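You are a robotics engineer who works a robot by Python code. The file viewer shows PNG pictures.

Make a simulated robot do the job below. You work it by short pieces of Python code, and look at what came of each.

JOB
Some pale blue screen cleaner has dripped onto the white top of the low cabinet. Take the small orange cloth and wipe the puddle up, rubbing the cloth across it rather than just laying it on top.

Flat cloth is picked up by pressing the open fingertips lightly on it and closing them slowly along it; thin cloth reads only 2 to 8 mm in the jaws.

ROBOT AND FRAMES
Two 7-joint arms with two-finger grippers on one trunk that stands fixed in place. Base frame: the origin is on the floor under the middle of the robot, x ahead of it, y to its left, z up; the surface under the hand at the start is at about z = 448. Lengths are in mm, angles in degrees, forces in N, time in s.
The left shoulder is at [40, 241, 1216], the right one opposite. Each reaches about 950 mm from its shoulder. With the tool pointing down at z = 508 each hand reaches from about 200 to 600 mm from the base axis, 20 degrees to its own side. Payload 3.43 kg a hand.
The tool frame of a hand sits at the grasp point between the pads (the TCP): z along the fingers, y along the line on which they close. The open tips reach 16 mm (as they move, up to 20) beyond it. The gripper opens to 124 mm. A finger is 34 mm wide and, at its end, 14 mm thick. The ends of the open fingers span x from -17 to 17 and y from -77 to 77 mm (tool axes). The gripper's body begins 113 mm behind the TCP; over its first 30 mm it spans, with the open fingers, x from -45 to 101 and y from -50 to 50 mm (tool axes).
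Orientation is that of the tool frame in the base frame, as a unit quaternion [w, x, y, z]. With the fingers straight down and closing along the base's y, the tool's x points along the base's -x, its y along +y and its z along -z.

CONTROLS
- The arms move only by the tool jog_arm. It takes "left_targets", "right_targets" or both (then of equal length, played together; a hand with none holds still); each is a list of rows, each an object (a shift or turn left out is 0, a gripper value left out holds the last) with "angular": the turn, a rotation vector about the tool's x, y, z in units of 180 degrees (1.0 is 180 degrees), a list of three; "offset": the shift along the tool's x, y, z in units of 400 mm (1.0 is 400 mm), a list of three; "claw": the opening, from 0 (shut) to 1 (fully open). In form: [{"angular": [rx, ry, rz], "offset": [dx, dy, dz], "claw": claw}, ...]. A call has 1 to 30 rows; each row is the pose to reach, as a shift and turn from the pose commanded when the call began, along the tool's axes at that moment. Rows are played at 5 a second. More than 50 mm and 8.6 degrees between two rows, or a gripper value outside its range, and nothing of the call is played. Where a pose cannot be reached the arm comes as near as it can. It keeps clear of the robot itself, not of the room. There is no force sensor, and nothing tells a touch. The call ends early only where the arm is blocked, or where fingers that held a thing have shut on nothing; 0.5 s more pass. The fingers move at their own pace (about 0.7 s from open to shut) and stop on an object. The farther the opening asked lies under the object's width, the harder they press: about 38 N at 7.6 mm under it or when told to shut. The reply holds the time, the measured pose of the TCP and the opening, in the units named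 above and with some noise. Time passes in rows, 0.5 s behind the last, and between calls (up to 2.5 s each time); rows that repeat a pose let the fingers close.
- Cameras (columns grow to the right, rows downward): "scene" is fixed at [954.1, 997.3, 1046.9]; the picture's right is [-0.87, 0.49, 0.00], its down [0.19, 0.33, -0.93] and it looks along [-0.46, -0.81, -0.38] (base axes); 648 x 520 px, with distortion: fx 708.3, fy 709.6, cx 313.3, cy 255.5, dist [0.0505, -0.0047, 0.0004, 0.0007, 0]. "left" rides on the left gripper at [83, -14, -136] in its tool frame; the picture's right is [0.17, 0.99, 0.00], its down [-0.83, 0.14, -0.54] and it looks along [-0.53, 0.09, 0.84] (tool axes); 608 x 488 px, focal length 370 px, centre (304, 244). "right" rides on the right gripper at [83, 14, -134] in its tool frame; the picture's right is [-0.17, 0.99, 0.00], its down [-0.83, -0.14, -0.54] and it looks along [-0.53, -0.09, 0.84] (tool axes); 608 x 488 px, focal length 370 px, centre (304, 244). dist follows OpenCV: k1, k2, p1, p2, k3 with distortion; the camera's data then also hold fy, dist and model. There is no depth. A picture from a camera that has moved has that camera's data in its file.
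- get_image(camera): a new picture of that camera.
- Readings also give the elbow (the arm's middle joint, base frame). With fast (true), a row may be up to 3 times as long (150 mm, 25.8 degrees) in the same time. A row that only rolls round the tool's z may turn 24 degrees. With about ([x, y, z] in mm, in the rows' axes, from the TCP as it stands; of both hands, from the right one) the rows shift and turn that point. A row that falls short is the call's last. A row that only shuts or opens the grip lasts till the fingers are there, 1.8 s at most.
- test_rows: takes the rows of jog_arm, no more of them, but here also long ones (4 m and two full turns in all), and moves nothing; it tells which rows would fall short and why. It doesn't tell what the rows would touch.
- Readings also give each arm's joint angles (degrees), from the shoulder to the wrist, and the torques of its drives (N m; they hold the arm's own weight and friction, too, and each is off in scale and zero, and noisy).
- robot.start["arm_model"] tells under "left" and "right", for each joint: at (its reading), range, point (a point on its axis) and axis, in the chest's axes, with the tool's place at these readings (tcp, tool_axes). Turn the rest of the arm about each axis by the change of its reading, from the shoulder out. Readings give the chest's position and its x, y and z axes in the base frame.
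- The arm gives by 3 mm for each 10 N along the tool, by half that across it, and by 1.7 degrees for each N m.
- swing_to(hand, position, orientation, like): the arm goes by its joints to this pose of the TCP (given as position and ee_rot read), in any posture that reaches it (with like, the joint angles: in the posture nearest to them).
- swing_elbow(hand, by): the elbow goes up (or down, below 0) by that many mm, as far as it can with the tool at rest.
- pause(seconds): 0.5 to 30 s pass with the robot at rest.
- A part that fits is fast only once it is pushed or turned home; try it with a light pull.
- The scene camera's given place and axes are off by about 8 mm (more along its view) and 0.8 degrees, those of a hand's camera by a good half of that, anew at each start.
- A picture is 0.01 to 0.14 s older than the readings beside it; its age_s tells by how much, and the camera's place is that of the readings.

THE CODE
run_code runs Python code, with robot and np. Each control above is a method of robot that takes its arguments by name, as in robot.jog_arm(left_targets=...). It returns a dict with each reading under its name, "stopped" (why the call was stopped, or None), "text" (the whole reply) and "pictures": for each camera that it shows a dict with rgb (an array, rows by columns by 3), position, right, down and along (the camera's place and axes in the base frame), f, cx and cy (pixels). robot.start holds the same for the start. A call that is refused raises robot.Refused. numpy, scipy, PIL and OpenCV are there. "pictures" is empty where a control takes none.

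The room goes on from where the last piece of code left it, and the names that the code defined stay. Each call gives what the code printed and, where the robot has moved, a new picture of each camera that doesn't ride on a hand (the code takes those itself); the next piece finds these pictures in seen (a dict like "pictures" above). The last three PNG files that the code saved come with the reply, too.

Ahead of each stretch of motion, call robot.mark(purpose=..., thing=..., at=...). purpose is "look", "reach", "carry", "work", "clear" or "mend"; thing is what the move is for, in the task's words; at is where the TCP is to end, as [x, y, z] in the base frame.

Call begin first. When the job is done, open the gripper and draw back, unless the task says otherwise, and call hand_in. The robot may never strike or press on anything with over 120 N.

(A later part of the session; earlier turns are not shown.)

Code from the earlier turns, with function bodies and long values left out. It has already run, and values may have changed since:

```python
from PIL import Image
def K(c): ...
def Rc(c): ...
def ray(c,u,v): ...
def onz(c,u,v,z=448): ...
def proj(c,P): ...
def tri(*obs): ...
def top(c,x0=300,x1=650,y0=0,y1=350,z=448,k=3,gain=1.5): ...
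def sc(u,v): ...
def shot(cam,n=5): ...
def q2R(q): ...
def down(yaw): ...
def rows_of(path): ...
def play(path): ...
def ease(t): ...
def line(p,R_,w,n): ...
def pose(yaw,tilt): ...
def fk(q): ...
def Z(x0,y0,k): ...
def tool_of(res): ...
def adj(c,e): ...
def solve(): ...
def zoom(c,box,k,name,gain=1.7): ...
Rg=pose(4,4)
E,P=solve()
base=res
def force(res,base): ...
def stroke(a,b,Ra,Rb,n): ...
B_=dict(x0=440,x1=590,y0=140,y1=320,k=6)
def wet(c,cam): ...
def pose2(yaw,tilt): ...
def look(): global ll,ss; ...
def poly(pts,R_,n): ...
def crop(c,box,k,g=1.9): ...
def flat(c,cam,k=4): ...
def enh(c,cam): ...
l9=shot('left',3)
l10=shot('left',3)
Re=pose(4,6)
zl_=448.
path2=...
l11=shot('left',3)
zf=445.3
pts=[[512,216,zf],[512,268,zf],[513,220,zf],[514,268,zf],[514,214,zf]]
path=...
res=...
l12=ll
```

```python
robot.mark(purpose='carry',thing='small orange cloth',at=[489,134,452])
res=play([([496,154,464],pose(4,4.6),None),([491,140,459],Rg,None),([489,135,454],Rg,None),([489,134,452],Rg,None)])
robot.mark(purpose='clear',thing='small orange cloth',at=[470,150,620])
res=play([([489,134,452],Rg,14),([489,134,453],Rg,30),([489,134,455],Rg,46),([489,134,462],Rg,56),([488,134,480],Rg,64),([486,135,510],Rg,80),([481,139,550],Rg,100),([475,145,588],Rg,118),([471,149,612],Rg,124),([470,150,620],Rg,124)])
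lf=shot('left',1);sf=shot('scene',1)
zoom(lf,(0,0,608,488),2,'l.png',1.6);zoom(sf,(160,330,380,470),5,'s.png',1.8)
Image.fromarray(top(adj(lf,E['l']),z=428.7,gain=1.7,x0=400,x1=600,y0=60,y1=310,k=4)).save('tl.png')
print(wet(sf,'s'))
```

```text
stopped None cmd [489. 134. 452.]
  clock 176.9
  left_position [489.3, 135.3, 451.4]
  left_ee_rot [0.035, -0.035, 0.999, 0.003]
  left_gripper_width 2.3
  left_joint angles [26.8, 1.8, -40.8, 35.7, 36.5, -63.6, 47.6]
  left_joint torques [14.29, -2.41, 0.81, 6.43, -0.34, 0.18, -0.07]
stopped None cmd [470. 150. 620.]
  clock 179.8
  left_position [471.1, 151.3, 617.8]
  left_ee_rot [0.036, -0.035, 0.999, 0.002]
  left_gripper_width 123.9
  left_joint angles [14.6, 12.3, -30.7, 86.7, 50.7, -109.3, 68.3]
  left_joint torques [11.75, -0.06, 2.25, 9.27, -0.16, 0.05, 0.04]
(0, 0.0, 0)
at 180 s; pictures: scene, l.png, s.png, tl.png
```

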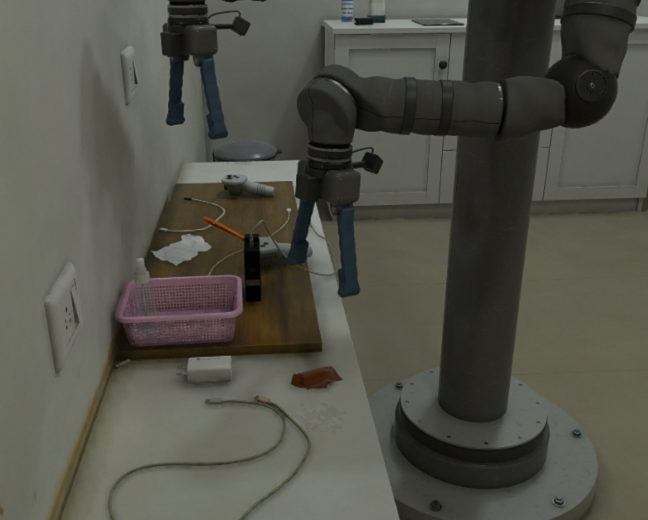

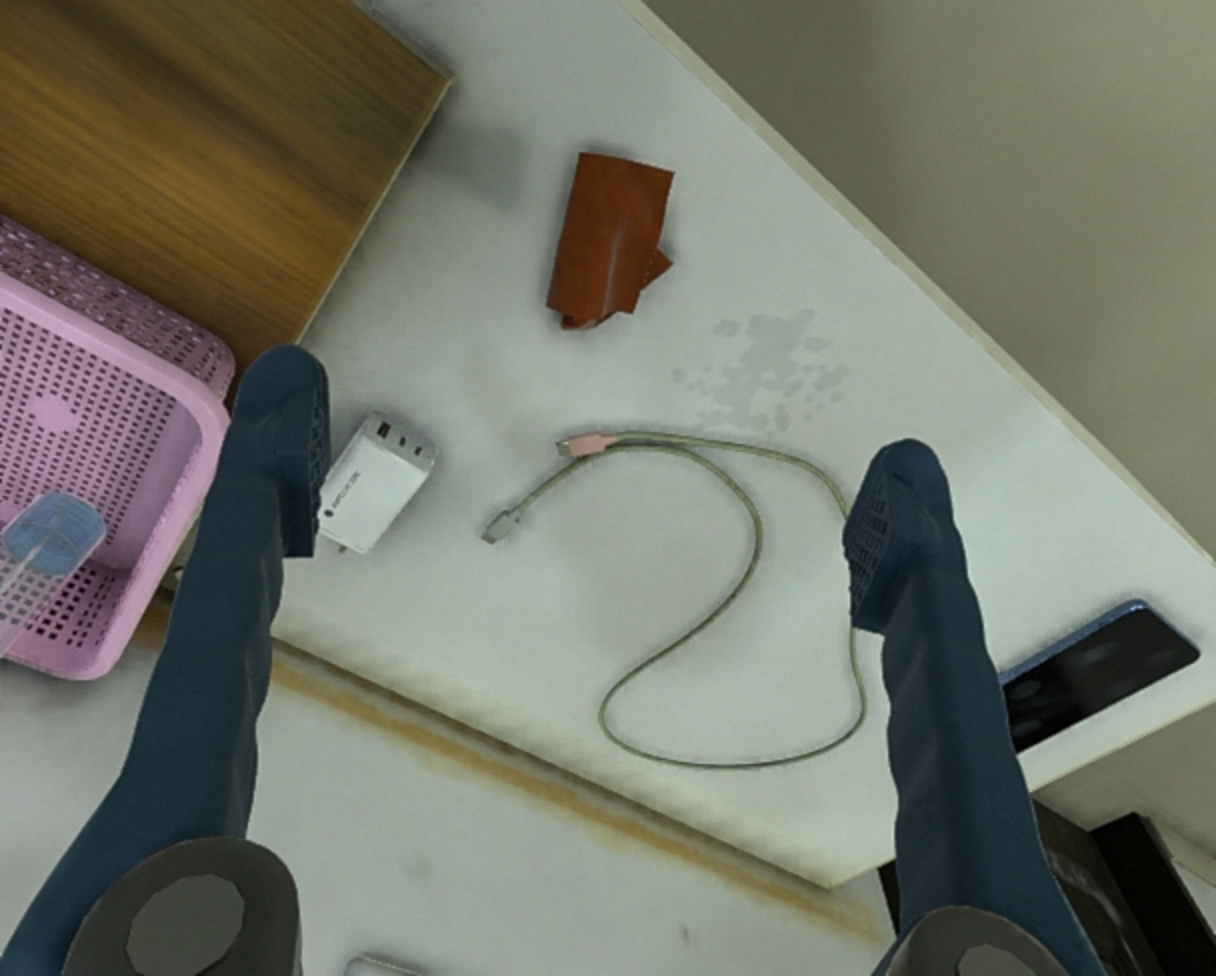

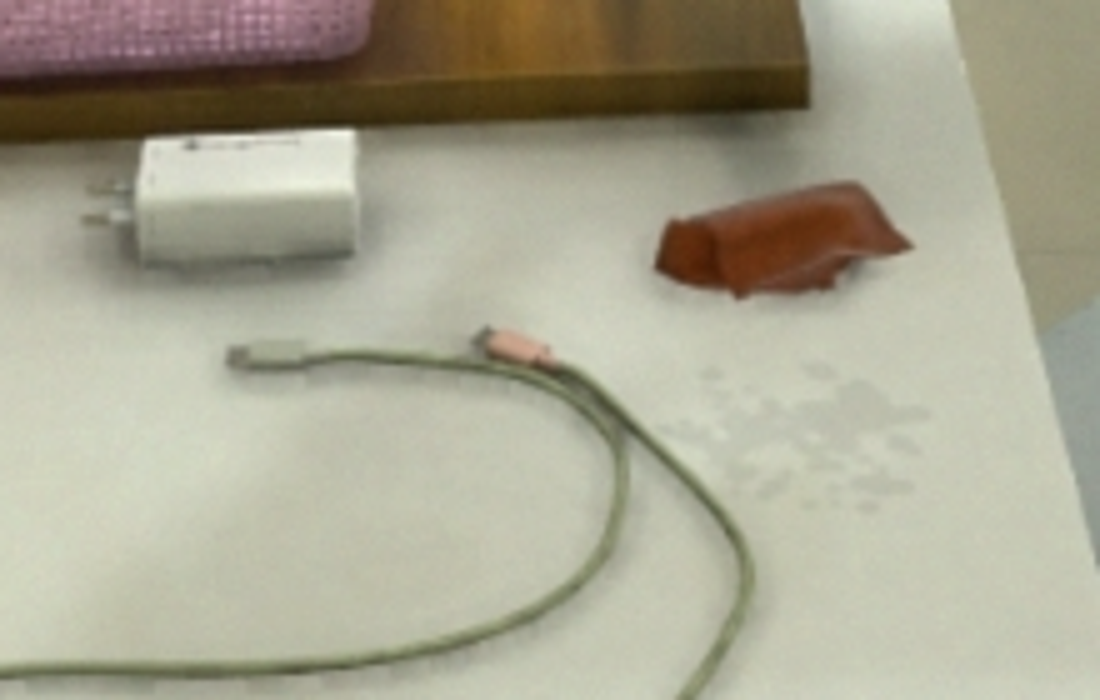

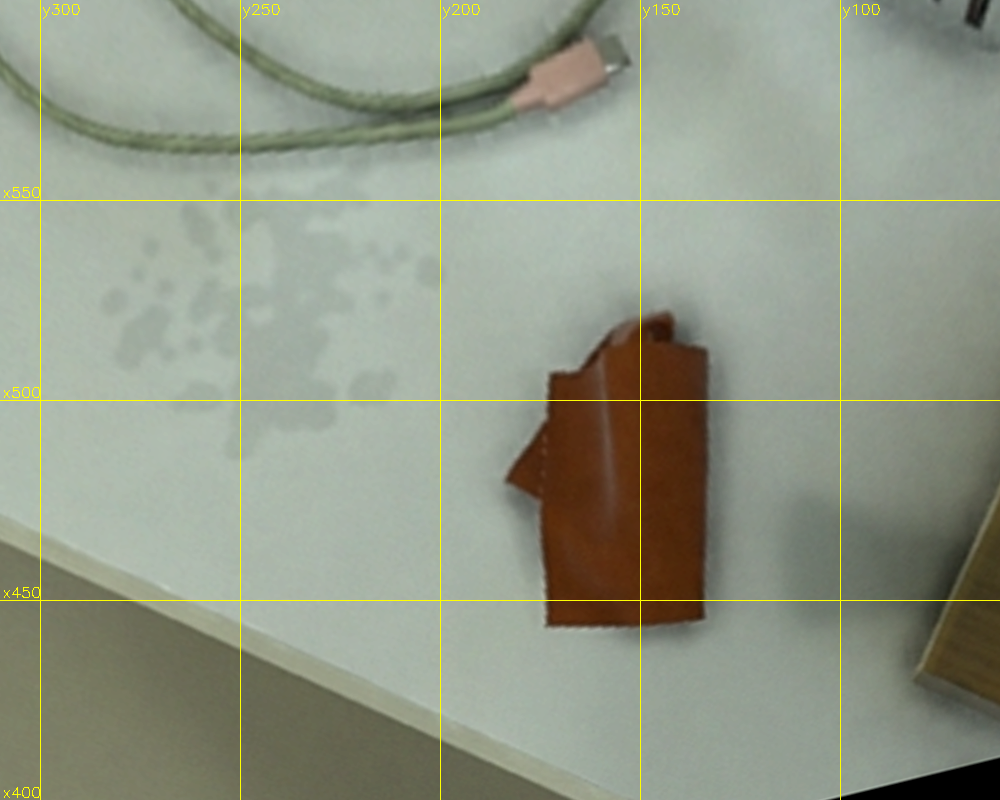

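Request:
hand_in()

```text
Handed in.
```

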